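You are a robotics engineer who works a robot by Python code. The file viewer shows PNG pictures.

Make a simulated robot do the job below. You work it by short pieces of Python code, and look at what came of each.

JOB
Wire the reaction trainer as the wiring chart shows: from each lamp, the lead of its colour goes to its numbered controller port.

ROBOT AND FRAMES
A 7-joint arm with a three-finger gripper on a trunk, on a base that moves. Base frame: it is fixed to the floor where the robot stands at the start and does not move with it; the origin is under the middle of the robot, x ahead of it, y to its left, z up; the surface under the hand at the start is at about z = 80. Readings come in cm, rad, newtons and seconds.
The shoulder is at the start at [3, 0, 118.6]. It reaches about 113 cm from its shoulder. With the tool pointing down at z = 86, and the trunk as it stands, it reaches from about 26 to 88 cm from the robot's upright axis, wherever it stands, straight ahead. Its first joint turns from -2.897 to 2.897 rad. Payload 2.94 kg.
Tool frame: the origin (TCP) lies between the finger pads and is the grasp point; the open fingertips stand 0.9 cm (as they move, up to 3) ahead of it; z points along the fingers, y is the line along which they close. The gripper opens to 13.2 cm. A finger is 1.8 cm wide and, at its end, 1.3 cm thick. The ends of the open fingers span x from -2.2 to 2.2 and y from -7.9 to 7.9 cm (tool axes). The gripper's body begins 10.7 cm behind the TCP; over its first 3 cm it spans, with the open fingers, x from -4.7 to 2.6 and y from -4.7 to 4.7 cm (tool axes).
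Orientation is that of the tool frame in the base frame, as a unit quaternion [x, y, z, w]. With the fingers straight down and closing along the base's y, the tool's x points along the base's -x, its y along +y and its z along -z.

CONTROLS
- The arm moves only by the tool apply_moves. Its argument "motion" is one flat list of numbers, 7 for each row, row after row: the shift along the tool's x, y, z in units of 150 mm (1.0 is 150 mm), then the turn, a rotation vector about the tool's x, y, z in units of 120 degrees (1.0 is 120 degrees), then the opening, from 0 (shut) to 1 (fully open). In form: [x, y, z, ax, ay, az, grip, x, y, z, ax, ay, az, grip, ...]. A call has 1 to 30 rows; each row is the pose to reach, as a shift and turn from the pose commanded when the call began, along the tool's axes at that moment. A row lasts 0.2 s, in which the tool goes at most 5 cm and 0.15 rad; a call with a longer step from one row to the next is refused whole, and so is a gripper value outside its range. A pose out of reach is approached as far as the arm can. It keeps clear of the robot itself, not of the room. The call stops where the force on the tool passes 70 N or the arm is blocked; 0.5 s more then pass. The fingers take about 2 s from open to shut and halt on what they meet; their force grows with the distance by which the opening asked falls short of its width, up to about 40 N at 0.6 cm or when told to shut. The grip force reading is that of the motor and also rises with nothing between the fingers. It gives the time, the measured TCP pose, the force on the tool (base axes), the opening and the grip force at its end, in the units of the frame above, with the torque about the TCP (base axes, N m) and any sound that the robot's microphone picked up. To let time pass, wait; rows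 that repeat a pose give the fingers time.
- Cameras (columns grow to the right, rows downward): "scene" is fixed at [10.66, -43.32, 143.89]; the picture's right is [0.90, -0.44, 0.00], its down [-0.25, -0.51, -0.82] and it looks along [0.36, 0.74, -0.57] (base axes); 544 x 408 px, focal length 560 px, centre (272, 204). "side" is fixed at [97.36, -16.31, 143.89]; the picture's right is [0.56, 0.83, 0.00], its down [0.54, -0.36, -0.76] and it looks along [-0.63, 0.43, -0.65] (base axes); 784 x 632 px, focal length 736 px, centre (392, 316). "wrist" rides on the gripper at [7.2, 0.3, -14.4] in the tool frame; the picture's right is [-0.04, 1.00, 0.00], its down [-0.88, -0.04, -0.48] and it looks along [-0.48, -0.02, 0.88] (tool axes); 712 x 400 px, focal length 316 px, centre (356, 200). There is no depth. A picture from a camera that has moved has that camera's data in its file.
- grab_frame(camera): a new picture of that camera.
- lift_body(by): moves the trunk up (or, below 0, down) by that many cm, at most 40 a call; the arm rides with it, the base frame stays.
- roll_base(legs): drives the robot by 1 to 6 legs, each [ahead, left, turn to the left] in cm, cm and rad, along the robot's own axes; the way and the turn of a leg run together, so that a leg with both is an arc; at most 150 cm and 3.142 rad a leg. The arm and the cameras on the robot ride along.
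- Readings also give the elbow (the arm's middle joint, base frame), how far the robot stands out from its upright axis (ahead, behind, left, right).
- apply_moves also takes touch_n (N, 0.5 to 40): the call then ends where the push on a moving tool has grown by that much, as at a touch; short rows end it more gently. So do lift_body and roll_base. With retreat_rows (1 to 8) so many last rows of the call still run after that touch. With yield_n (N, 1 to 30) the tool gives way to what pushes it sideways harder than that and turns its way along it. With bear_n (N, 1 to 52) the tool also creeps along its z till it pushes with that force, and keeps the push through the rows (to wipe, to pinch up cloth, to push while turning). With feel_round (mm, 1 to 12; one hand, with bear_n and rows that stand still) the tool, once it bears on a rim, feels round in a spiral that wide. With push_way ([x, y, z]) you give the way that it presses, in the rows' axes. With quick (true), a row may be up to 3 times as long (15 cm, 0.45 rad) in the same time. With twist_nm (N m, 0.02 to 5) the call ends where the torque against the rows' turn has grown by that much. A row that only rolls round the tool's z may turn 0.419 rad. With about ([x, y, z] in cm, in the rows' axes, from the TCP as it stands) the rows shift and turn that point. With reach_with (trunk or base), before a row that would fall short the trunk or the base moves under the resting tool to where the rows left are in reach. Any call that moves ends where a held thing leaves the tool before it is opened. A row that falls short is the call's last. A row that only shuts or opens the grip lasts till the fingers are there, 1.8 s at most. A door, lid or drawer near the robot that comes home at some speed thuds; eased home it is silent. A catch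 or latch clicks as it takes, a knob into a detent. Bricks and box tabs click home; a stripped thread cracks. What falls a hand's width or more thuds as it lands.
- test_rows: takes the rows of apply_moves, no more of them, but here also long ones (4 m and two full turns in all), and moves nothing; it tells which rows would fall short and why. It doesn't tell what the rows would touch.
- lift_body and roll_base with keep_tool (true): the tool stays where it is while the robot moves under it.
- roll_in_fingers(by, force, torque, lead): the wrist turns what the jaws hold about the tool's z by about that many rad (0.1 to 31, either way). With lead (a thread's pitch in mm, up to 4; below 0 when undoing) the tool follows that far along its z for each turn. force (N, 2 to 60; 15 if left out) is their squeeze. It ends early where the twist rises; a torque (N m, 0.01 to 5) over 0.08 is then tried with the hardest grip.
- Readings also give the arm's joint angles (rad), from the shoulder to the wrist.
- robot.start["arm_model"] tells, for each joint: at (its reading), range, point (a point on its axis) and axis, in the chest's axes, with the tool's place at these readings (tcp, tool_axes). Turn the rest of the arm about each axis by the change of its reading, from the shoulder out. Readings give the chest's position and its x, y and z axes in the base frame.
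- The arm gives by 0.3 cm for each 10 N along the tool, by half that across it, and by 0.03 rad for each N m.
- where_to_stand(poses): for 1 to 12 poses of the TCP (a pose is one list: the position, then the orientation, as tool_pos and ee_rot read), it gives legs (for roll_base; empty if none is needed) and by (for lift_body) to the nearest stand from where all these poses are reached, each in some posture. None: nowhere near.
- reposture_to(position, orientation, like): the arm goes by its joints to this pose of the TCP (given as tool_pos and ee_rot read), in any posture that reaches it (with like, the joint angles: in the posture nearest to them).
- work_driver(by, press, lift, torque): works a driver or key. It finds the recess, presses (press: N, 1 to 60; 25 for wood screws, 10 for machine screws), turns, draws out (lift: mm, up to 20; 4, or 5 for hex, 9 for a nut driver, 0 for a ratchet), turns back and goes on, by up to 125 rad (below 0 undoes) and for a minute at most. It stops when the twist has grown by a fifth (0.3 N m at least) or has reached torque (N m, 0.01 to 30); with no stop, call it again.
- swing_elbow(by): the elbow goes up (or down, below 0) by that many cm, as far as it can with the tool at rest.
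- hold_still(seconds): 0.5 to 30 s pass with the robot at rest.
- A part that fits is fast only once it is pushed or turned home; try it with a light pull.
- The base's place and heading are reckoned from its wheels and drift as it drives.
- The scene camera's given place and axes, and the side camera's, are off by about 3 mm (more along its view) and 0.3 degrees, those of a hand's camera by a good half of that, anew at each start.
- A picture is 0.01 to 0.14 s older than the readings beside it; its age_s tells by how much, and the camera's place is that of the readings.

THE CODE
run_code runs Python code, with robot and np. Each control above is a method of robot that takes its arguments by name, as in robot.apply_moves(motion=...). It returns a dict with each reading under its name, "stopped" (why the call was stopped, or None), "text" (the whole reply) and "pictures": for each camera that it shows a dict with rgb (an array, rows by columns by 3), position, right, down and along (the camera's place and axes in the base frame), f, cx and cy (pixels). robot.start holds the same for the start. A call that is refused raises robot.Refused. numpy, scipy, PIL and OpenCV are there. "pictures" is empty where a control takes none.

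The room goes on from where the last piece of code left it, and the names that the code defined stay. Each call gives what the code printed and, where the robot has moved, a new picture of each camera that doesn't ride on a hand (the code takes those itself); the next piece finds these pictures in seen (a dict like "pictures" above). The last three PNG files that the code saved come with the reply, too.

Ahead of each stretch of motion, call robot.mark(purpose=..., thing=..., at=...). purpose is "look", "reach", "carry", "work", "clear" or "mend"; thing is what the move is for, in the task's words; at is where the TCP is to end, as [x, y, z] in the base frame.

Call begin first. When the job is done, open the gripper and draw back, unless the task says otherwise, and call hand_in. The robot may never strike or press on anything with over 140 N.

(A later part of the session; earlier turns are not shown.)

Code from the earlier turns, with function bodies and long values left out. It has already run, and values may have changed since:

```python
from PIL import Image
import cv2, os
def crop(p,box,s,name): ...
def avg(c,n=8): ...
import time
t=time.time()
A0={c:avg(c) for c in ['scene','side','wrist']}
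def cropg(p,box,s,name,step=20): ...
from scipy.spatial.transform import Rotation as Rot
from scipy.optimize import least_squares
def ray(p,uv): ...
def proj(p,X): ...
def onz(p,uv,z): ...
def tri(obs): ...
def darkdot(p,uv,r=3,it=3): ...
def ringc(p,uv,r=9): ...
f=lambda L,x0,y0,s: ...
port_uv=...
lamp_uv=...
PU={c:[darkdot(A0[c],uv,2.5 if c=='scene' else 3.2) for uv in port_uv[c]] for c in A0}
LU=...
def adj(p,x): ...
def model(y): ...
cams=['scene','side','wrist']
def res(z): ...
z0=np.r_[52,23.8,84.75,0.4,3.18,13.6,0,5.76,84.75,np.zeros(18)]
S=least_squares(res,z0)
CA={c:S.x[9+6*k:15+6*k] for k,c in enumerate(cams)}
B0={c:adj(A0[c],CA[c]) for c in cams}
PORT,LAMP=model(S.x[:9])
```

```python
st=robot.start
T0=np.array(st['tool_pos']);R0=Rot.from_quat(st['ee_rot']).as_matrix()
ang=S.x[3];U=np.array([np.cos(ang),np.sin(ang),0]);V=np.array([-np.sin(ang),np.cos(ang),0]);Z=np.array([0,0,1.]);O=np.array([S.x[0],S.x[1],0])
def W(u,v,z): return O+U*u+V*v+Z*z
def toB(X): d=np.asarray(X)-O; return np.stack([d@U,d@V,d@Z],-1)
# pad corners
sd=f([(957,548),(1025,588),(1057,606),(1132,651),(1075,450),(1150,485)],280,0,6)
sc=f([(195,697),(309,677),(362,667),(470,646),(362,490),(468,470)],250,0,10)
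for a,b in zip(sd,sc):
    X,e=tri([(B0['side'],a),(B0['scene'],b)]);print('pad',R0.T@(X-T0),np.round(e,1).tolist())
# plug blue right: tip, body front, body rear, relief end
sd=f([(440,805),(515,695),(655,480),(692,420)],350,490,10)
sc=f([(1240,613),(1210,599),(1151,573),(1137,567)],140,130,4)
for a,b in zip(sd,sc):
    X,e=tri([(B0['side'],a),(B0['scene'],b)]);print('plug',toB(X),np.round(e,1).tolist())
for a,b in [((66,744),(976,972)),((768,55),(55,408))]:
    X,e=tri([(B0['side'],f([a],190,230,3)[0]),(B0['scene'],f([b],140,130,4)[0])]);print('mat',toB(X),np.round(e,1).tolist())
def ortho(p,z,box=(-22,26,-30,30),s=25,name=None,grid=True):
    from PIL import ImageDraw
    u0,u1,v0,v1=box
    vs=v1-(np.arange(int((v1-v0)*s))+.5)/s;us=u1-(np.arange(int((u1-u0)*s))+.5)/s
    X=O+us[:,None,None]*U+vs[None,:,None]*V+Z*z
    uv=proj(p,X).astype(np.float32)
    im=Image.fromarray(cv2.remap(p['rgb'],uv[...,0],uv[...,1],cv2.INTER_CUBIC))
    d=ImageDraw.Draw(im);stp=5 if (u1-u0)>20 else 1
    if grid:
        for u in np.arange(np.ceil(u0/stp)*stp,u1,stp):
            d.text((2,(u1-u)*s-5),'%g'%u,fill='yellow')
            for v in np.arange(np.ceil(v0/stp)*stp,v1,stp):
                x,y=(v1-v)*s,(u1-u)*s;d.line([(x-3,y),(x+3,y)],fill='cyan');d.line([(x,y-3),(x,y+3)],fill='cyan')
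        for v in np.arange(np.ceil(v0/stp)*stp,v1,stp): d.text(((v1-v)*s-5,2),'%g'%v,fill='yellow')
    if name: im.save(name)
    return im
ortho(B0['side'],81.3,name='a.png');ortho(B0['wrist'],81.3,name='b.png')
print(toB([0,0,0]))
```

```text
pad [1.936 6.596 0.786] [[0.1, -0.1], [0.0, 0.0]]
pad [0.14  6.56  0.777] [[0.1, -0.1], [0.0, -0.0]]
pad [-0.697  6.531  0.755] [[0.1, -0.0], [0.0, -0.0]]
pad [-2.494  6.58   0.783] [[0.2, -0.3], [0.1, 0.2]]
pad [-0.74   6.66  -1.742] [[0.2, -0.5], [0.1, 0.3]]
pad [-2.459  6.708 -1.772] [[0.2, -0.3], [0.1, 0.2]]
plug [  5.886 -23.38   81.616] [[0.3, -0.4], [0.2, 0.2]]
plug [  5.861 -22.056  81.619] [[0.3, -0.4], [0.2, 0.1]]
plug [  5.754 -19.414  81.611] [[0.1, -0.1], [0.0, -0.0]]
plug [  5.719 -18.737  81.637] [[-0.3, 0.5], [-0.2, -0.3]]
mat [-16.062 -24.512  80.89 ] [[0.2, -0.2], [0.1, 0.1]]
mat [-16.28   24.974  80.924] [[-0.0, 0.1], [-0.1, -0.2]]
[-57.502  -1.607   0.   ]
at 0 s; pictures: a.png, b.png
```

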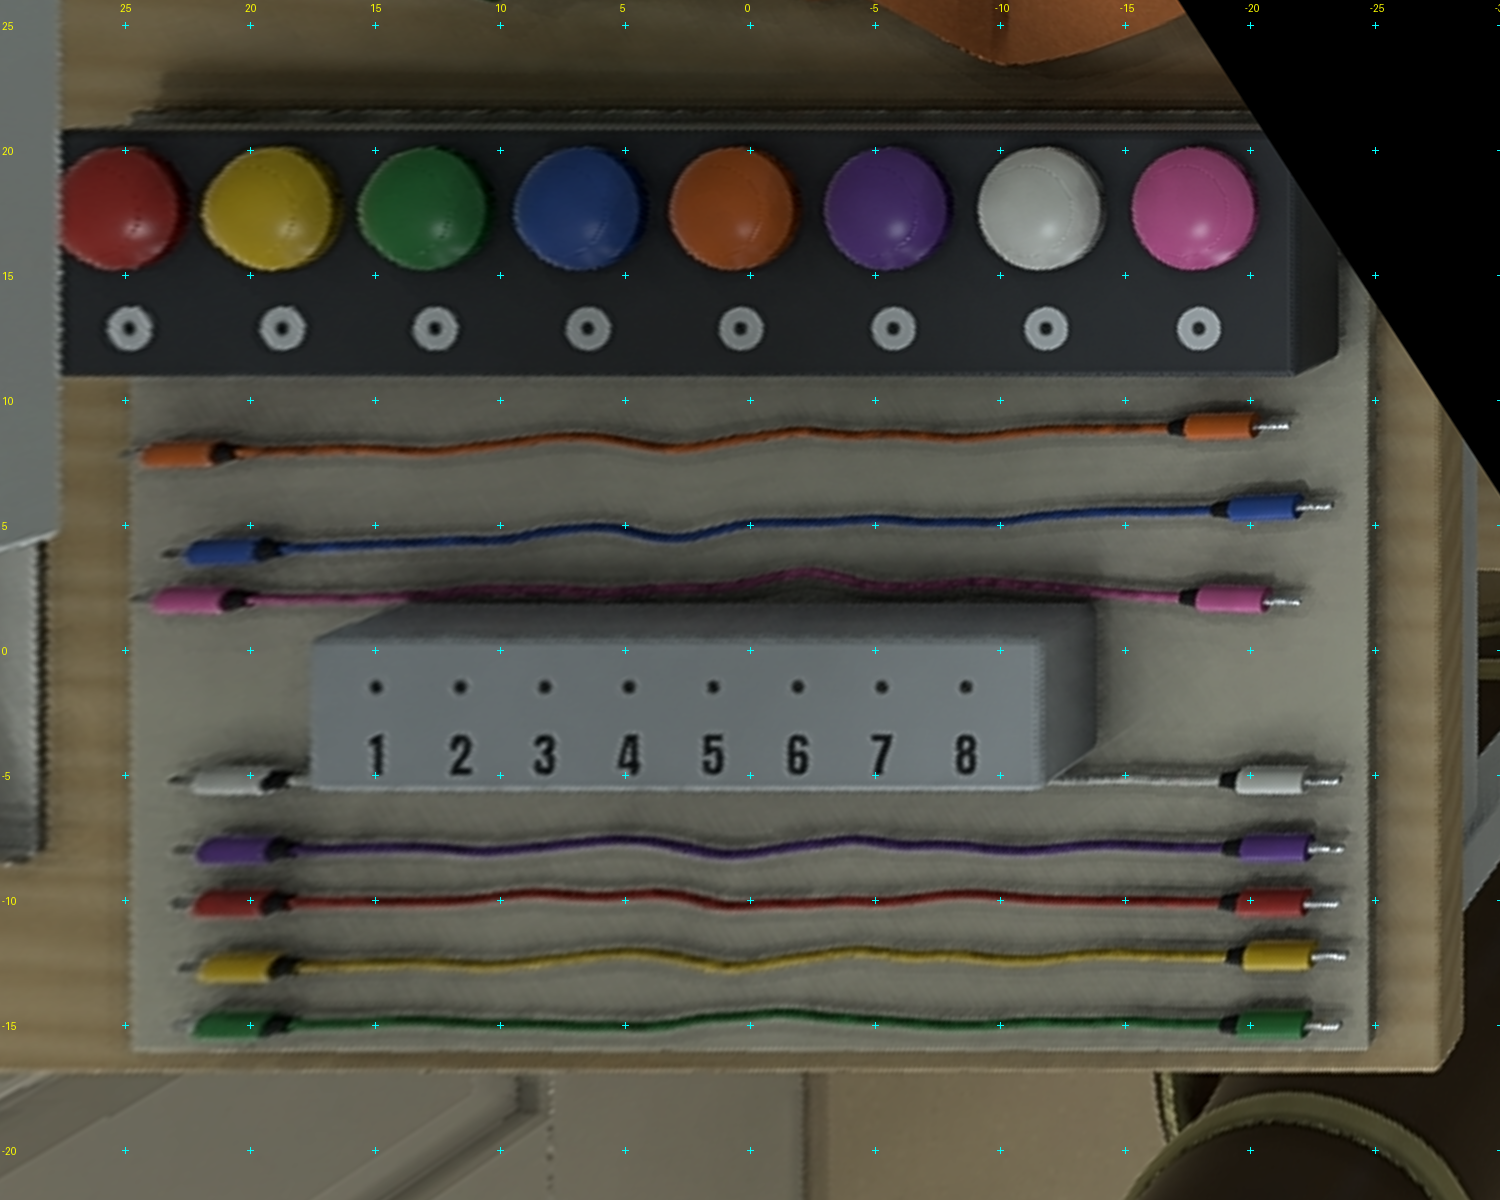

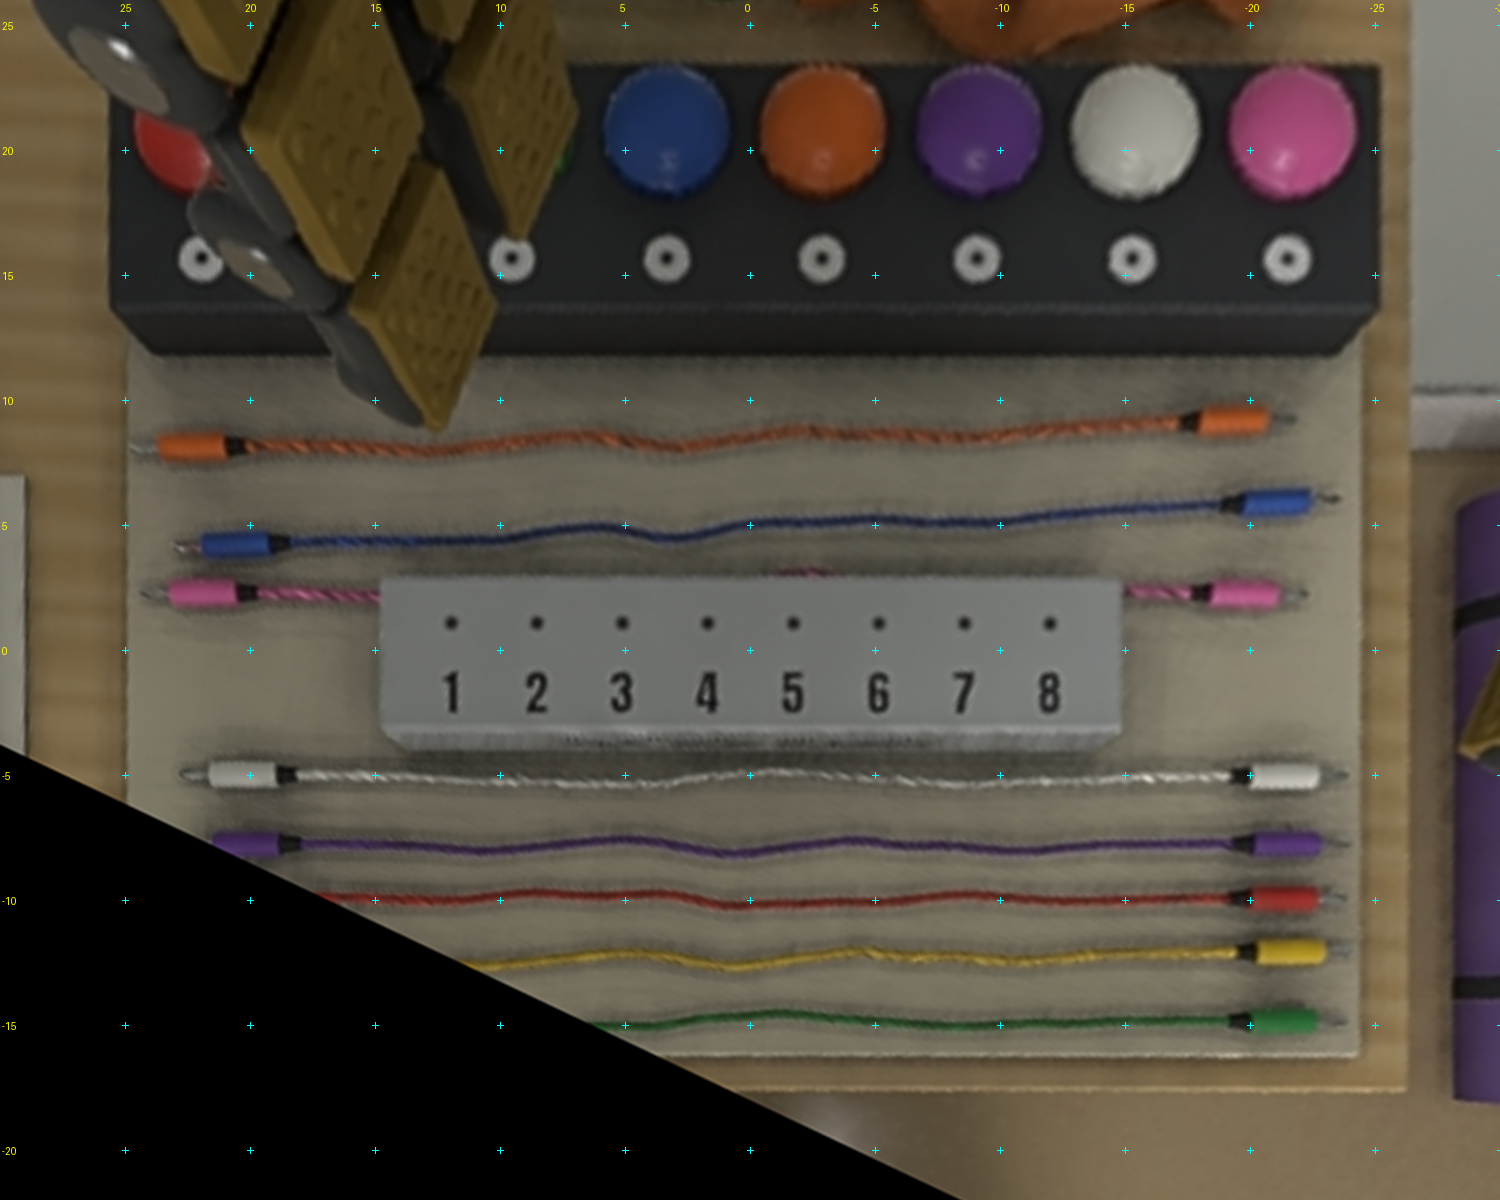

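```python
cropg(A0['side'],(480,0,784,350),4,'a.png',20)
cropg(A0['scene'],(180,0,544,130),4,'b.png',20)
```

```text
at 0 s; pictures: a.png, b.png
```

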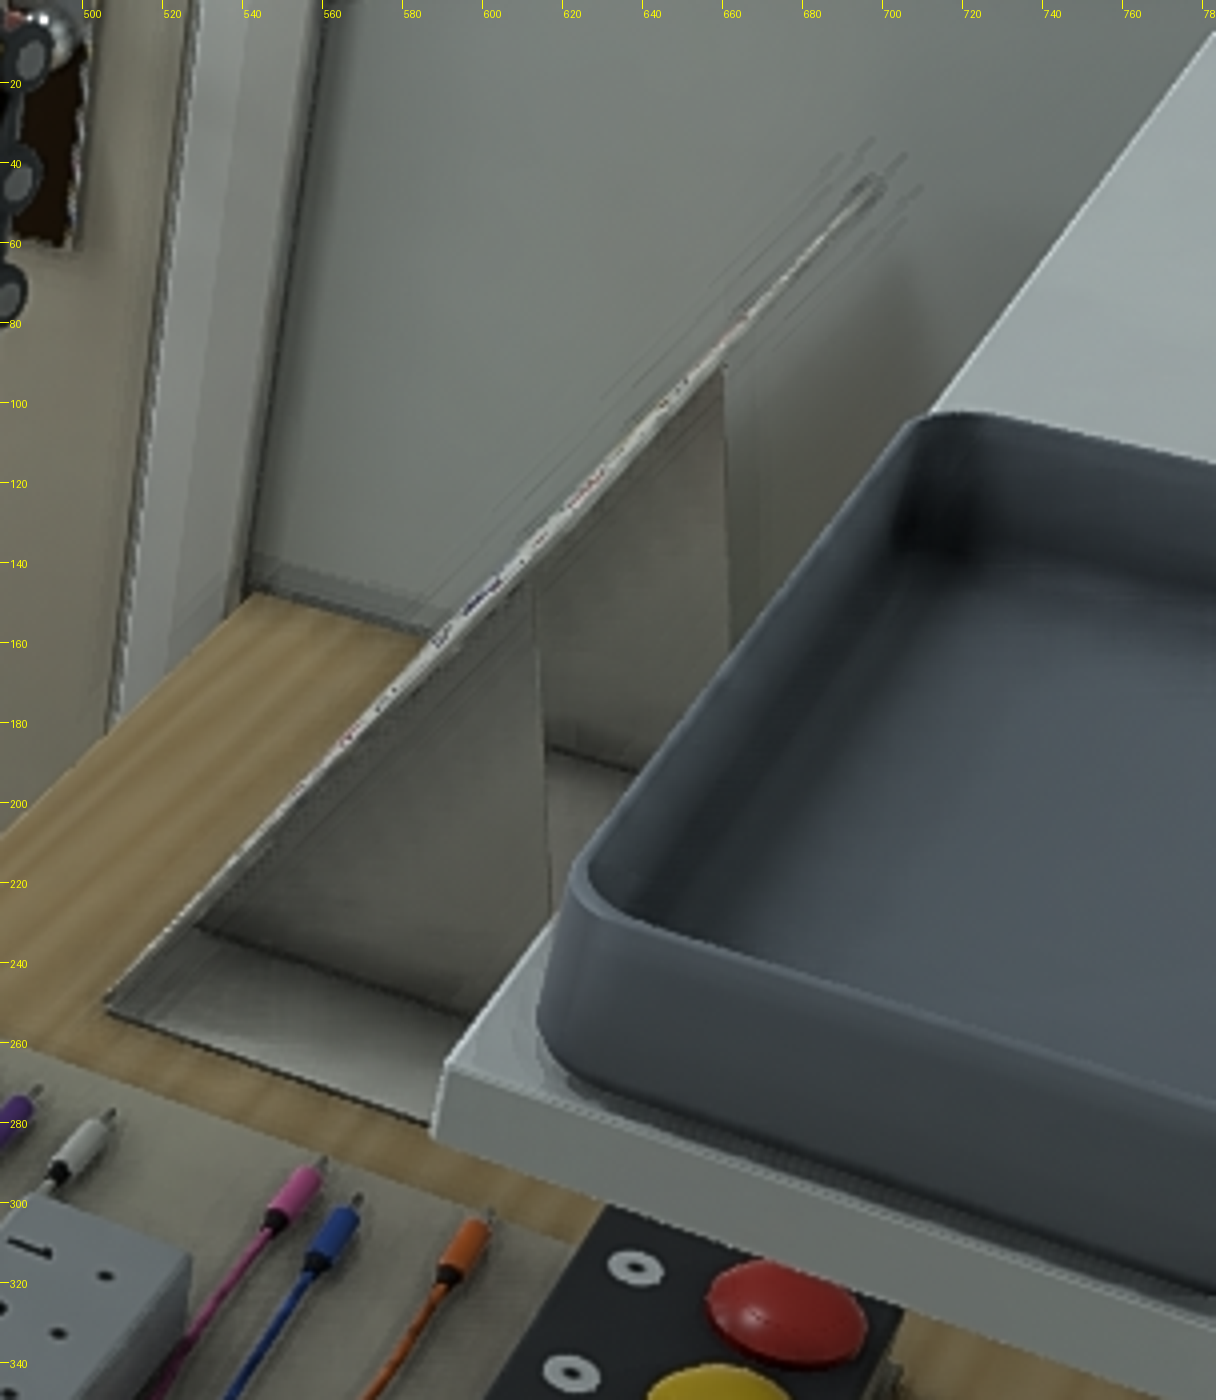

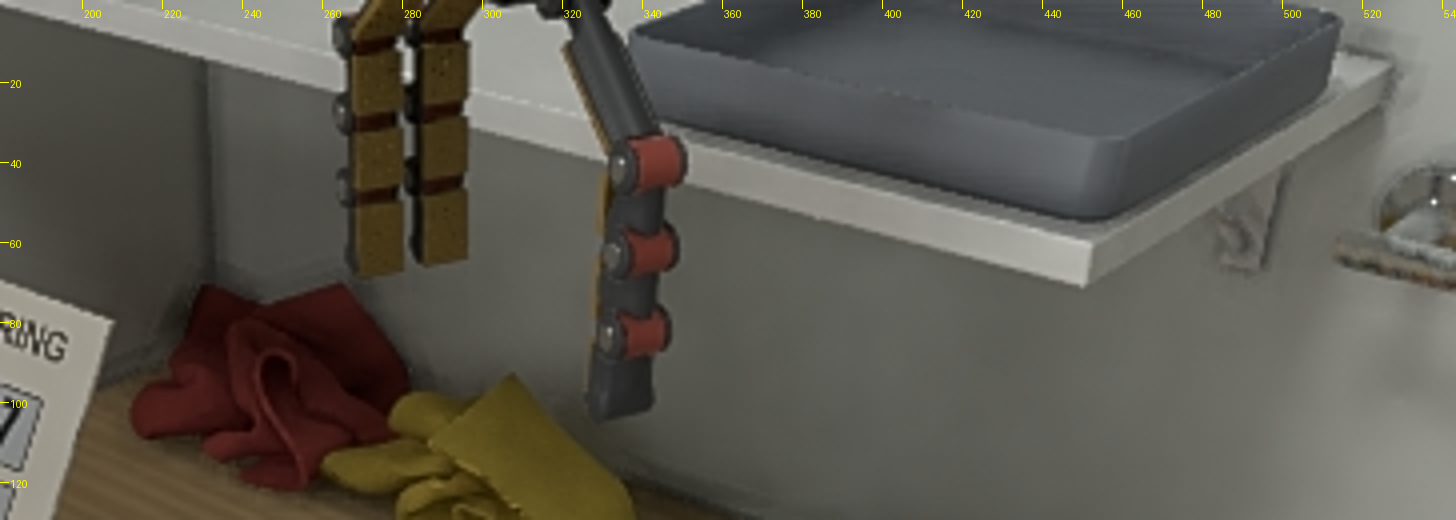

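```python
def t2(a,b,name):
    X,e=tri([(B0['side'],a),(B0['scene'],b)]);print(name,toB(X),np.round(e,1).tolist())
t2(f([(448,1062)],480,0,4)[0],f([(1088,243)],180,0,4)[0],'shelf top corner')
t2(f([(432,1135)],480,0,4)[0],f([(1086,287)],180,0,4)[0],'shelf bottom corner')
t2(f([(105,1005)],480,0,4)[0],f([(122,305)],140,130,4)[0],'chart foot')
print('chart top',[toB(B0['scene']['position']+ray(B0['scene'],(207.5,80))*t) for t in (105,108,110,112)])
print('shelf edge far',toB(onz(B0['side'],(783,9),117.5)),toB(onz(B0['scene'],(528,16),117.5)))
def Rtool(xdir_deg,alpha=0,pin=+1):
    # xdir_deg: direction (board frame, 0=+u, 90=+v) in which the PIN points; pin=+1: pin on tool +x. alpha: pin-down tilt
    a=np.radians(xdir_deg);s=U*np.cos(a)+V*np.sin(a);al=np.radians(alpha)
    e=s*np.cos(al)-Z*np.sin(al);z=-s*np.sin(al)-Z*np.cos(al)
    x=e*pin;y=np.cross(z,x)
    return np.stack([x,y,z],1)
def row(T,R,Tc,Rc,g):
    return list(Rc.T@(T-Tc)/15)+list(Rot.from_matrix(Rc.T@R).as_rotvec()/np.radians(120))+[g]
def test(poses):
    m=[]
    for T,R in poses: m+=row(T,R,T0,R0,1.0)
    r=robot.test_rows(motion=m);return r
for nm,d,al,pin,p in [('pickR+',-90,0,1,(-10,-20,84)),('pickL+',90,0,1,(-10,20,84)),('pickR-',-90,0,-1,(-10,-20,84)),('pickL-',90,0,-1,(-10,20,84)),
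    ('port toward+',180,45,1,(-1.5,0,89)),('port right+',-90,45,1,(0,-1.5,89)),('port right-',-90,45,-1,(0,-1.5,89)),('lamp toward+',180,45,1,(12,20,89)),('lamp toward+ r',180,45,1,(12,-20,89)),('port toward-',-150,45,-1,(-1.5,0,89))]:
    r=test([(W(*p),Rtool(d,al,pin))]);print(nm,r['text'])
```

```text
shelf top corner [ 15.08  -13.001 113.953] [[0.6, -1.2], [0.2, 0.5]]
shelf bottom corner [ 15.1   -13.167 112.369] [[-0.1, 0.3], [-0.0, -0.2]]
chart foot [-8.562 29.311 80.775] [[-0.1, 0.4], [-0.1, -0.3]]
chart top [array([  0.966,  26.127, 104.951]), array([  2.831,  28.193, 103.832]), array([  4.075,  29.57 , 103.086]), array([  5.318,  30.948, 102.34 ])]
shelf edge far [ 16.42   37.631 117.5  ] [ 32.675 -17.024 117.5  ]
pickR+ every row is in reach
pickL+ every row is in reach
pickR- every row is in reach
pickL- every row is in reach
port toward+ would fall short: row 1 (row 1: joint 3 at its end (1 is at the shoulder); short by 4.3 cm and 0.14 rad; another posture of the arm reaches the last pose; with reach_with the robot looks for a place from which the rows are in reach)
port right+ every row is in reach
port right- every row is in reach
lamp toward+ every row is in reach
lamp toward+ r every row is in reach
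port toward- every row is in reach
at 0 s; pictures: scene, side
```

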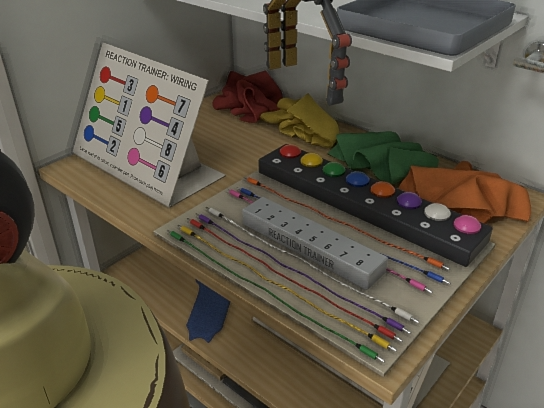

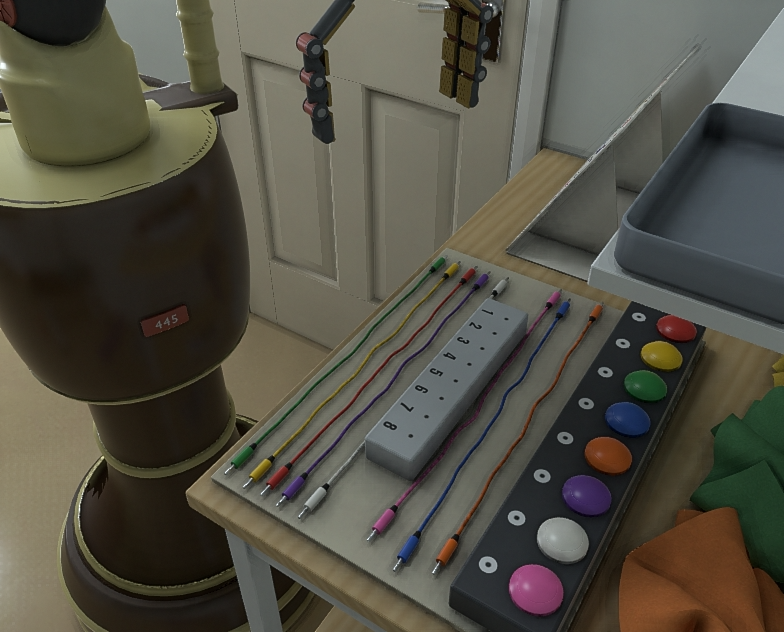

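```python
from scipy.spatial.transform import Slerp
from scipy.interpolate import CubicSpline, PchipInterpolator
from scipy.optimize import minimize
from PIL import ImageDraw
LAST=dict(robot.start); GR=[1.0]; LOG=[]
def cur(): return np.array(LAST['tool_pos'],float),Rot.from_quat(LAST['ee_rot']).as_matrix()
def upd(r,show=True):
    global LAST
    LAST=r;LOG.append({k:v for k,v in r.items() if k!='pictures'})
    if show:
        T,R=cur();print('t',r['clock'],'TCP(b)',toB(T),'F(b)',np.array([np.dot(r['ft_force'],a) for a in(U,V,Z)]),'M',r['moment'],'open',r['opening'],'gf',r['grip_force'],'q',r['joint angles'],'stop',r['stopped'])
        for l in r['text'].split('\n'):
            if not any(l.startswith(k) for k in('clock','tool_pos','ee_rot','ft_force','moment','opening','grip_force','joint angles','elbow','trunk travel','robot x','stands out','chest')): print('   ',l)
    return r
def plan(wps,vmax=4.0,wmax=0.125,nmin=2,start=None,ease=True):
    T,R=start or cur()
    Ts=np.array([T]+[w[0] for w in wps]);Rs=Rot.from_matrix([R]+[w[1] for w in wps])
    seg=[max(np.linalg.norm(Ts[i+1]-Ts[i])/vmax,(Rs[i].inv()*Rs[i+1]).magnitude()/wmax,1e-3) for i in range(len(wps))]
    s=np.r_[0,np.cumsum(seg)];pc=PchipInterpolator(s,Ts);sl=Slerp(s,Rs)
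    ss=np.linspace(0,s[-1],600);PT=pc(ss);PR=sl(np.clip(ss,0,s[-1]))
    d=np.maximum(np.linalg.norm(np.diff(PT,axis=0),axis=1)/vmax,(PR[:-1].inv()*PR[1:]).magnitude()/wmax)+1e-9
    c=np.r_[0,np.cumsum(d)];L=c[-1]
    n=max(nmin,int(np.ceil(L+(2 if ease else 0))))
    while True:
        w=np.minimum(1,np.minimum(np.arange(1,n+1),np.arange(n,0,-1))/3) if ease else np.ones(n)
        if L*w.max()/w.sum()<=1.1: break
        n+=1
    q=np.clip(np.interp(np.cumsum(w)/w.sum()*L,c,ss),0,s[-1])
    return [(pc(a),sl(a).as_matrix()) for a in q]
def rows(poses,g=None,start=None):
    T,R=start or cur();m=[]
    for i,(t,r) in enumerate(poses):
        gi=GR[0] if g is None else (g[i] if isinstance(g,(list,np.ndarray)) else g)
        m+=[float(a) for a in row(t,r,T,R,gi)]
    return m
def go(poses,g=None,start=None,show=True,**kw):
    m=rows(poses,g,start);r=robot.apply_moves(motion=m,**kw);GR[0]=m[-1]
    return upd(r,show)
def mark(p,thing,T): robot.mark(purpose=p,thing=thing,at=[float(round(a,2)) for a in T])
def G(w): return w/13.2
# plug model: P = centre of the body's rear face, e = axis toward the pin
LB,RB,LP,RP=2.6,0.5,1.4,0.2
def circ(C,e,r,n=24):
    a=np.cross(e,[0.1,0.2,1.]);a/=np.linalg.norm(a);b=np.cross(e,a);t=np.linspace(0,2*np.pi,n,endpoint=False)
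    return C+r*(np.cos(t)[:,None]*a+np.sin(t)[:,None]*b)
def hullsd(pts,xs,ys):
    h=cv2.convexHull(pts.astype(np.float32),returnPoints=False)[:,0];h=pts[h]
    e=np.roll(h,-1,0)-h;n=np.stack([e[:,1],-e[:,0]],1);n/=np.linalg.norm(n,axis=1)[:,None]+1e-9
    if ((h.mean(0)-h)*n).sum(1).mean()>0:n=-n
    return ((xs[...,None]-h[:,0])*n[:,0]+(ys[...,None]-h[:,1])*n[:,1]).max(-1)
def body_sd(p,P,e,xs,ys,lb=None,rb=None):
    lb=lb or LB;rb=rb or RB
    return hullsd(proj(p,np.vstack([circ(P,e,rb),circ(P+e*lb,e,rb)])),xs,ys)
def drawplug(im,p,P,e,box,s,col='cyan'):
    d=ImageDraw.Draw(im);g=lambda X:[tuple(a) for a in (proj(p,X)+.5-np.array(box[:2]))*s]
    for C,r in((P,RB),(P+e*LB,RB)):
        q=g(circ(C,e,r));d.line(q+q[:1],fill=col)
    c=g(np.array([P+e*(LB+LP-RP)]))[0];rr=RP*p['f']/((P+e*3.8-p['position'])@p['along'])*s
    d.ellipse([c[0]-rr,c[1]-rr,c[0]+rr,c[1]+rr],outline=col)
def viewplug(p,P,e,half=3.2,size=600,draw=True,C=None):
    C=P+e*1.8 if C is None else C
    c=proj(p,C);h=int(half*p['f']/((C-p['position'])@p['along']))+1;s=max(1,int(round(size/(2*h))))
    box=(int(c[0])-h,int(c[1])-h,int(c[0])+h,int(c[1])+h);im=cropg(p,box,s,None,10)
    if draw: drawplug(im,p,P,e,box,s)
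    return im
def tile(ims,name,cols=None):
    cols=cols or len(ims);w=max(i.width for i in ims);h=max(i.height for i in ims)
    o=Image.new('RGB',(w*cols,h*((len(ims)+cols-1)//cols)))
    for k,i in enumerate(ims):o.paste(i,(k%cols*w,k//cols*h))
    o.save(name)
def hdir(deg): return U*np.cos(np.radians(deg))+V*np.sin(np.radians(deg))
def fitflat(ps,u,v,deg,z=81.6,freez=False,size=False):
    x=np.array([u,v,deg/30,z,LB,RB],float)
    for it in range(2):
        data=[]
        for p in ps:
            P=W(x[0],x[1],x[3]);e=hdir(x[2]*30);c=proj(p,P+e*1.3);h=int(2.2*p['f']/((P-p['position'])@p['along']))+2
            H,Wd=p['rgb'].shape[:2]
            ys,xs=np.mgrid[max(0,int(c[1])-h):min(H,int(c[1])+h),max(0,int(c[0])-h):min(Wd,int(c[0])+h)]
            I=p['f32'][ys,xs];sd=body_sd(p,P,e,xs,ys)
            lab=cv2.cvtColor((I/255).astype(np.float32),cv2.COLOR_RGB2Lab)
            k=p['f']/((P-p['position'])@p['along'])
            ft=lab*np.array([0.15,1,1]);fg=np.median(ft[sd<-0.15*k],0);bg=np.median(ft[(sd>0.25*k)&(sd<0.7*k)],0)
            if np.linalg.norm((fg-bg)[1:])<10:
                ft=lab*np.array([1,0,0]);fg=np.percentile(ft[sd<-0.15*k],40,axis=0);bg=np.percentile(ft[(sd>0.25*k)&(sd<0.7*k)],60,axis=0)
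            m=np.clip(((ft-bg)@(fg-bg))/((fg-bg)@(fg-bg))*1.15,0,1);sel=sd<0.6*k
            data.append((p,xs[sel],ys[sel],m[sel]))
        idx=[0,1,2]+([3] if freez else [])+([4,5] if size else [])
        def r(y):
            xx=x.copy();xx[idx]=y
            return np.concatenate([np.clip(.5-body_sd(p,W(xx[0],xx[1],xx[3]),hdir(xx[2]*30),xs,ys,xx[4],xx[5])/1.5,0,1)-m for p,xs,ys,m in data])
        x[idx]=least_squares(r,x[idx],diff_step=None,x_scale=.1).x
    x[2]*=30;return x
PL={}
init={'orange':((8.1,20.8),(9.1,-17.7)),'blue':((4.2,19.1),(5.8,-19.4)),'pink':((2.2,20.4),(2.2,-18.2)),'white':((-5,18.8),(-5.1,-19.8)),'purple':((-7.8,18.7),(-7.8,-19.9)),'red':((-10,18.8),(-10,-19.8)),'yellow':((-12.5,18.7),(-12.1,-20.1)),'green':((-14.9,18.8),(-14.85,-19.8))}
for c,(l,r_) in init.items():
    PL[c,'L']=fitflat([B0['side'],B0['scene']],*l,90,freez=True,size=True);PL[c,'R']=fitflat([B0['side'],B0['scene']],*r_,-90,freez=True,size=True)
    print(c,PL[c,'L'],PL[c,'R'])
```

```text
orange [ 7.942 21.408 92.433 81.679  1.874  0.488] [  8.97  -17.816 -88.229  81.628   2.326   0.492]
blue [ 4.077 19.525 93.153 81.659  2.069  0.509] [  5.708 -19.487 -87.414  81.611   2.462   0.5  ]
pink [ 2.116 20.827 90.066 81.635  2.045  0.526] [  2.17  -18.244 -91.512  81.603   2.43    0.51 ]
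white [-5.178 19.225 90.201 81.822  2.14   0.35 ] [ -5.155 -19.874 -90.512  81.724   2.298   0.372]
purple [-7.875 19.136 89.703 81.601  2.056  0.516] [ -7.794 -19.943 -89.802  81.584   2.394   0.5  ]
red [-9.974 19.352 90.144 81.628  1.963  0.501] [ -9.949 -19.837 -90.722  81.597   2.368   0.486]
yellow [-12.531  19.15   90.612  81.634   1.88    0.513] [-12.096 -20.13  -89.522  81.605   2.374   0.5  ]
green [-14.85   19.399  90.547  81.623   1.932   0.487] [-14.866 -19.844 -89.447  81.57    2.363   0.492]
at 0 s; pictures: none, as the robot has not moved
```

```python
Rp=Rtool(90,0,-1);Tp=W(-5.1,18.7,87.3)
ps=plan([(W(-5.6,16,97),Rtool(72,0,-1)),(Tp,Rp)]);print(len(ps))
print(robot.test_rows(motion=rows(ps,G(2.0)))['text'])
mark('reach','white lead, left plug',W(-5.1,18.7,84.1))
r=go(ps,G(2.0))
A1={c:avg(c,4) for c in cams}
cropg(A1['wrist'],(0,0,712,400),2,'a.png',20)
cropg(A1['side'],(440,150,600,340),6,'b.png',10)
```

```text
18
every row is in reach
t 4.8 TCP(b) [-4.939 18.742 87.44 ] F(b) [-0.18  -0.684 -0.4  ] M [0.0, 0.0, 0.0] open 1.95 gf 0.0 q [-0.806, 0.396, 0.574, 1.651, 0.0, 0.511, -1.164] stop None
    joints allow a turn about the tool's z of: [4.014, -1.745]
at 5 s; pictures: scene, side, a.png, b.png
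```

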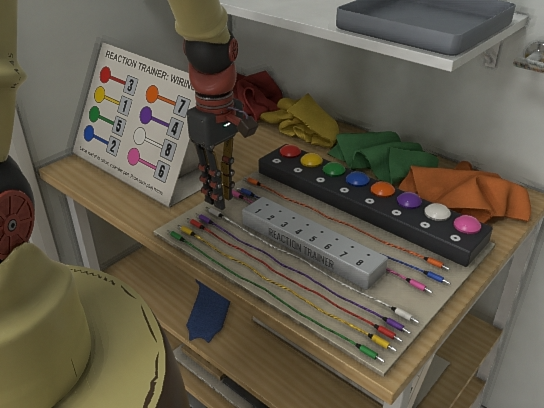

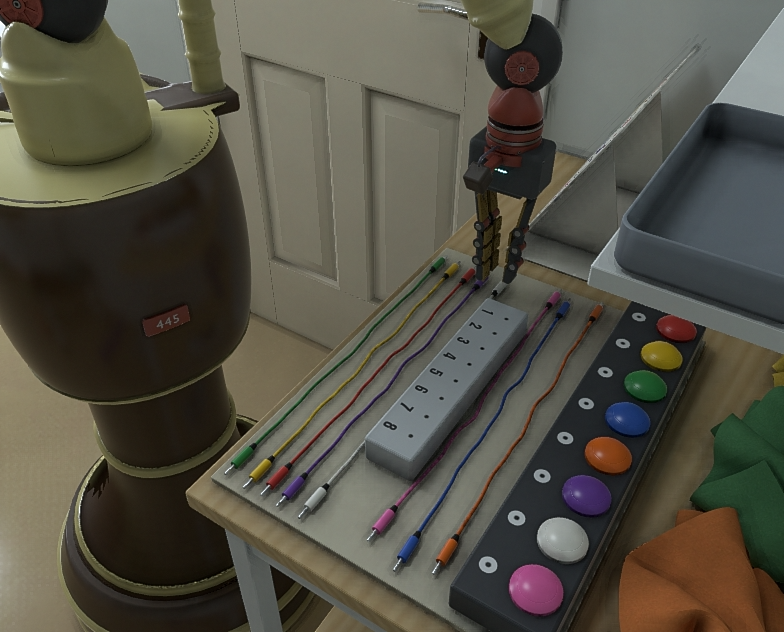

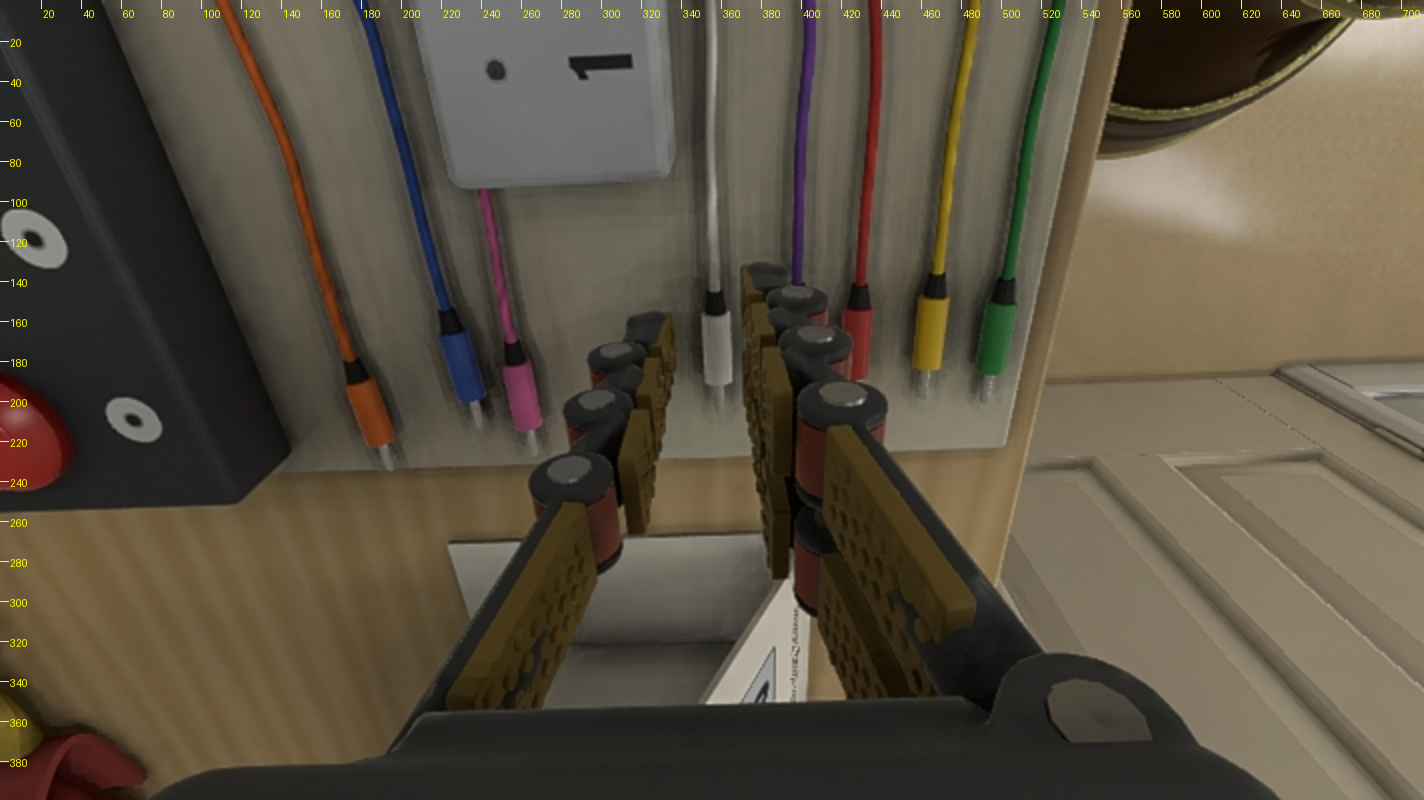

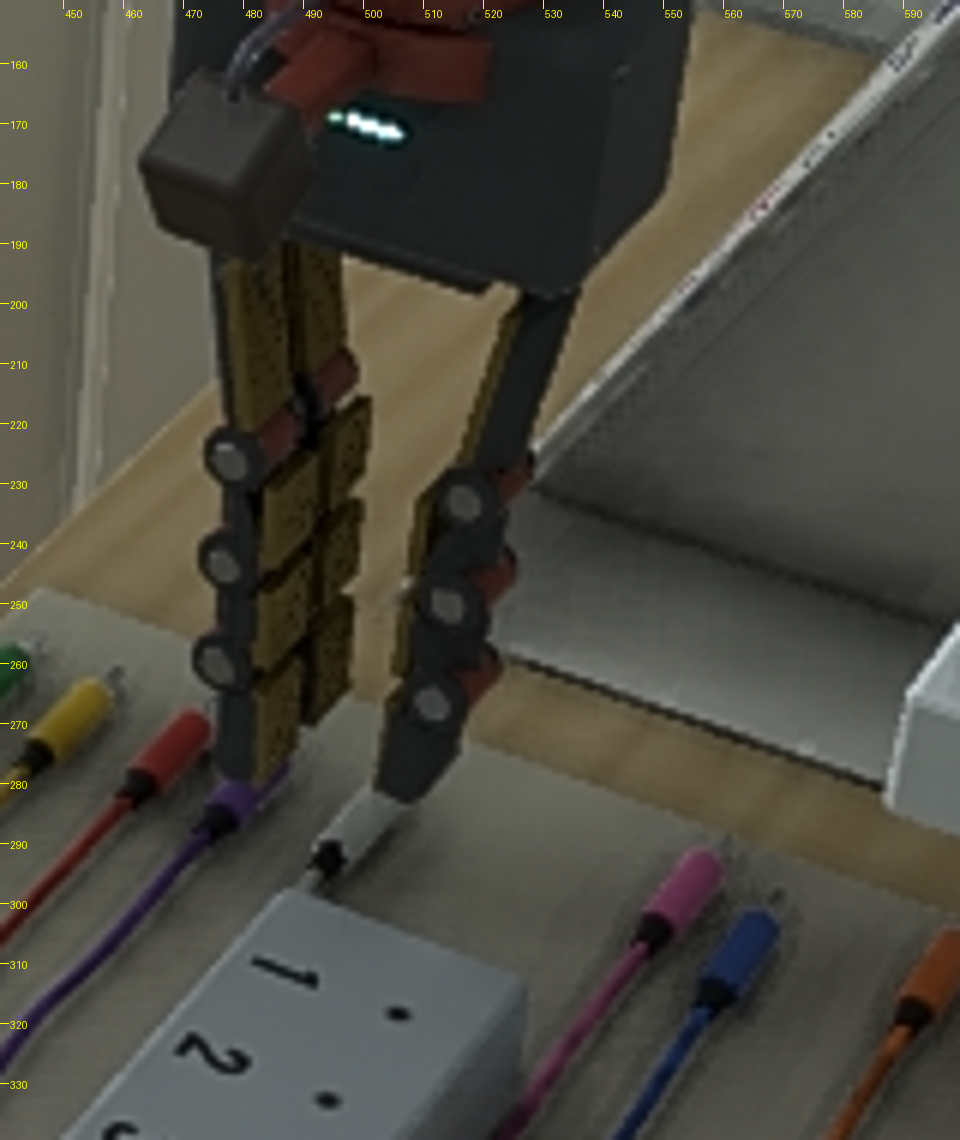

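```python
T1,R1=cur()
for p,T,R in((A0['wrist'],T0,R0),(A1['wrist'],T1,R1)):
    print(R.T@(p['position']-T),[R.T@p[k] for k in('right','down','along')])
print(toB(T1),Rot.from_matrix(Rp.T@R1).as_rotvec(),LAST['robot x, y, heading'],LAST['chest position'])
def bright(p,g=1.8):
    q=dict(p);q['rgb']=(255*np.clip(p['f32']/255*g,0,1)**0.8).astype(np.uint8);return q
cropg(bright(A1['wrist'],1.4),(300,120,420,220),12,'a.png',10)
tile([cropg(bright(A0['wrist']),(185,165,255,245),10,None,10),cropg(bright(A0['wrist']),(465,130,535,250),10,None,10)],'b.png')
tile([cropg(bright(A1['scene']),(195,170,245,225),14,None,10),cropg(bright(A1['side']),(470,240,525,300),13,None,10)],'c.png')
```

```text
[  7.027   0.195 -14.352] [array([-0.044,  0.999, -0.001]), array([-0.877, -0.04 , -0.478]), array([-0.478, -0.02 ,  0.878])]
[  7.405   0.431 -14.419] [array([-0.043,  0.999,  0.001]), array([-0.879, -0.037, -0.476]), array([-0.475, -0.021,  0.88 ])]
[-4.939 18.742 87.44 ] [ 0.002 -0.001  0.002] [0.14, -0.12, 0.003] [0.42, 0.47, 118.54]
at 5 s; pictures: a.png, b.png, c.png
```

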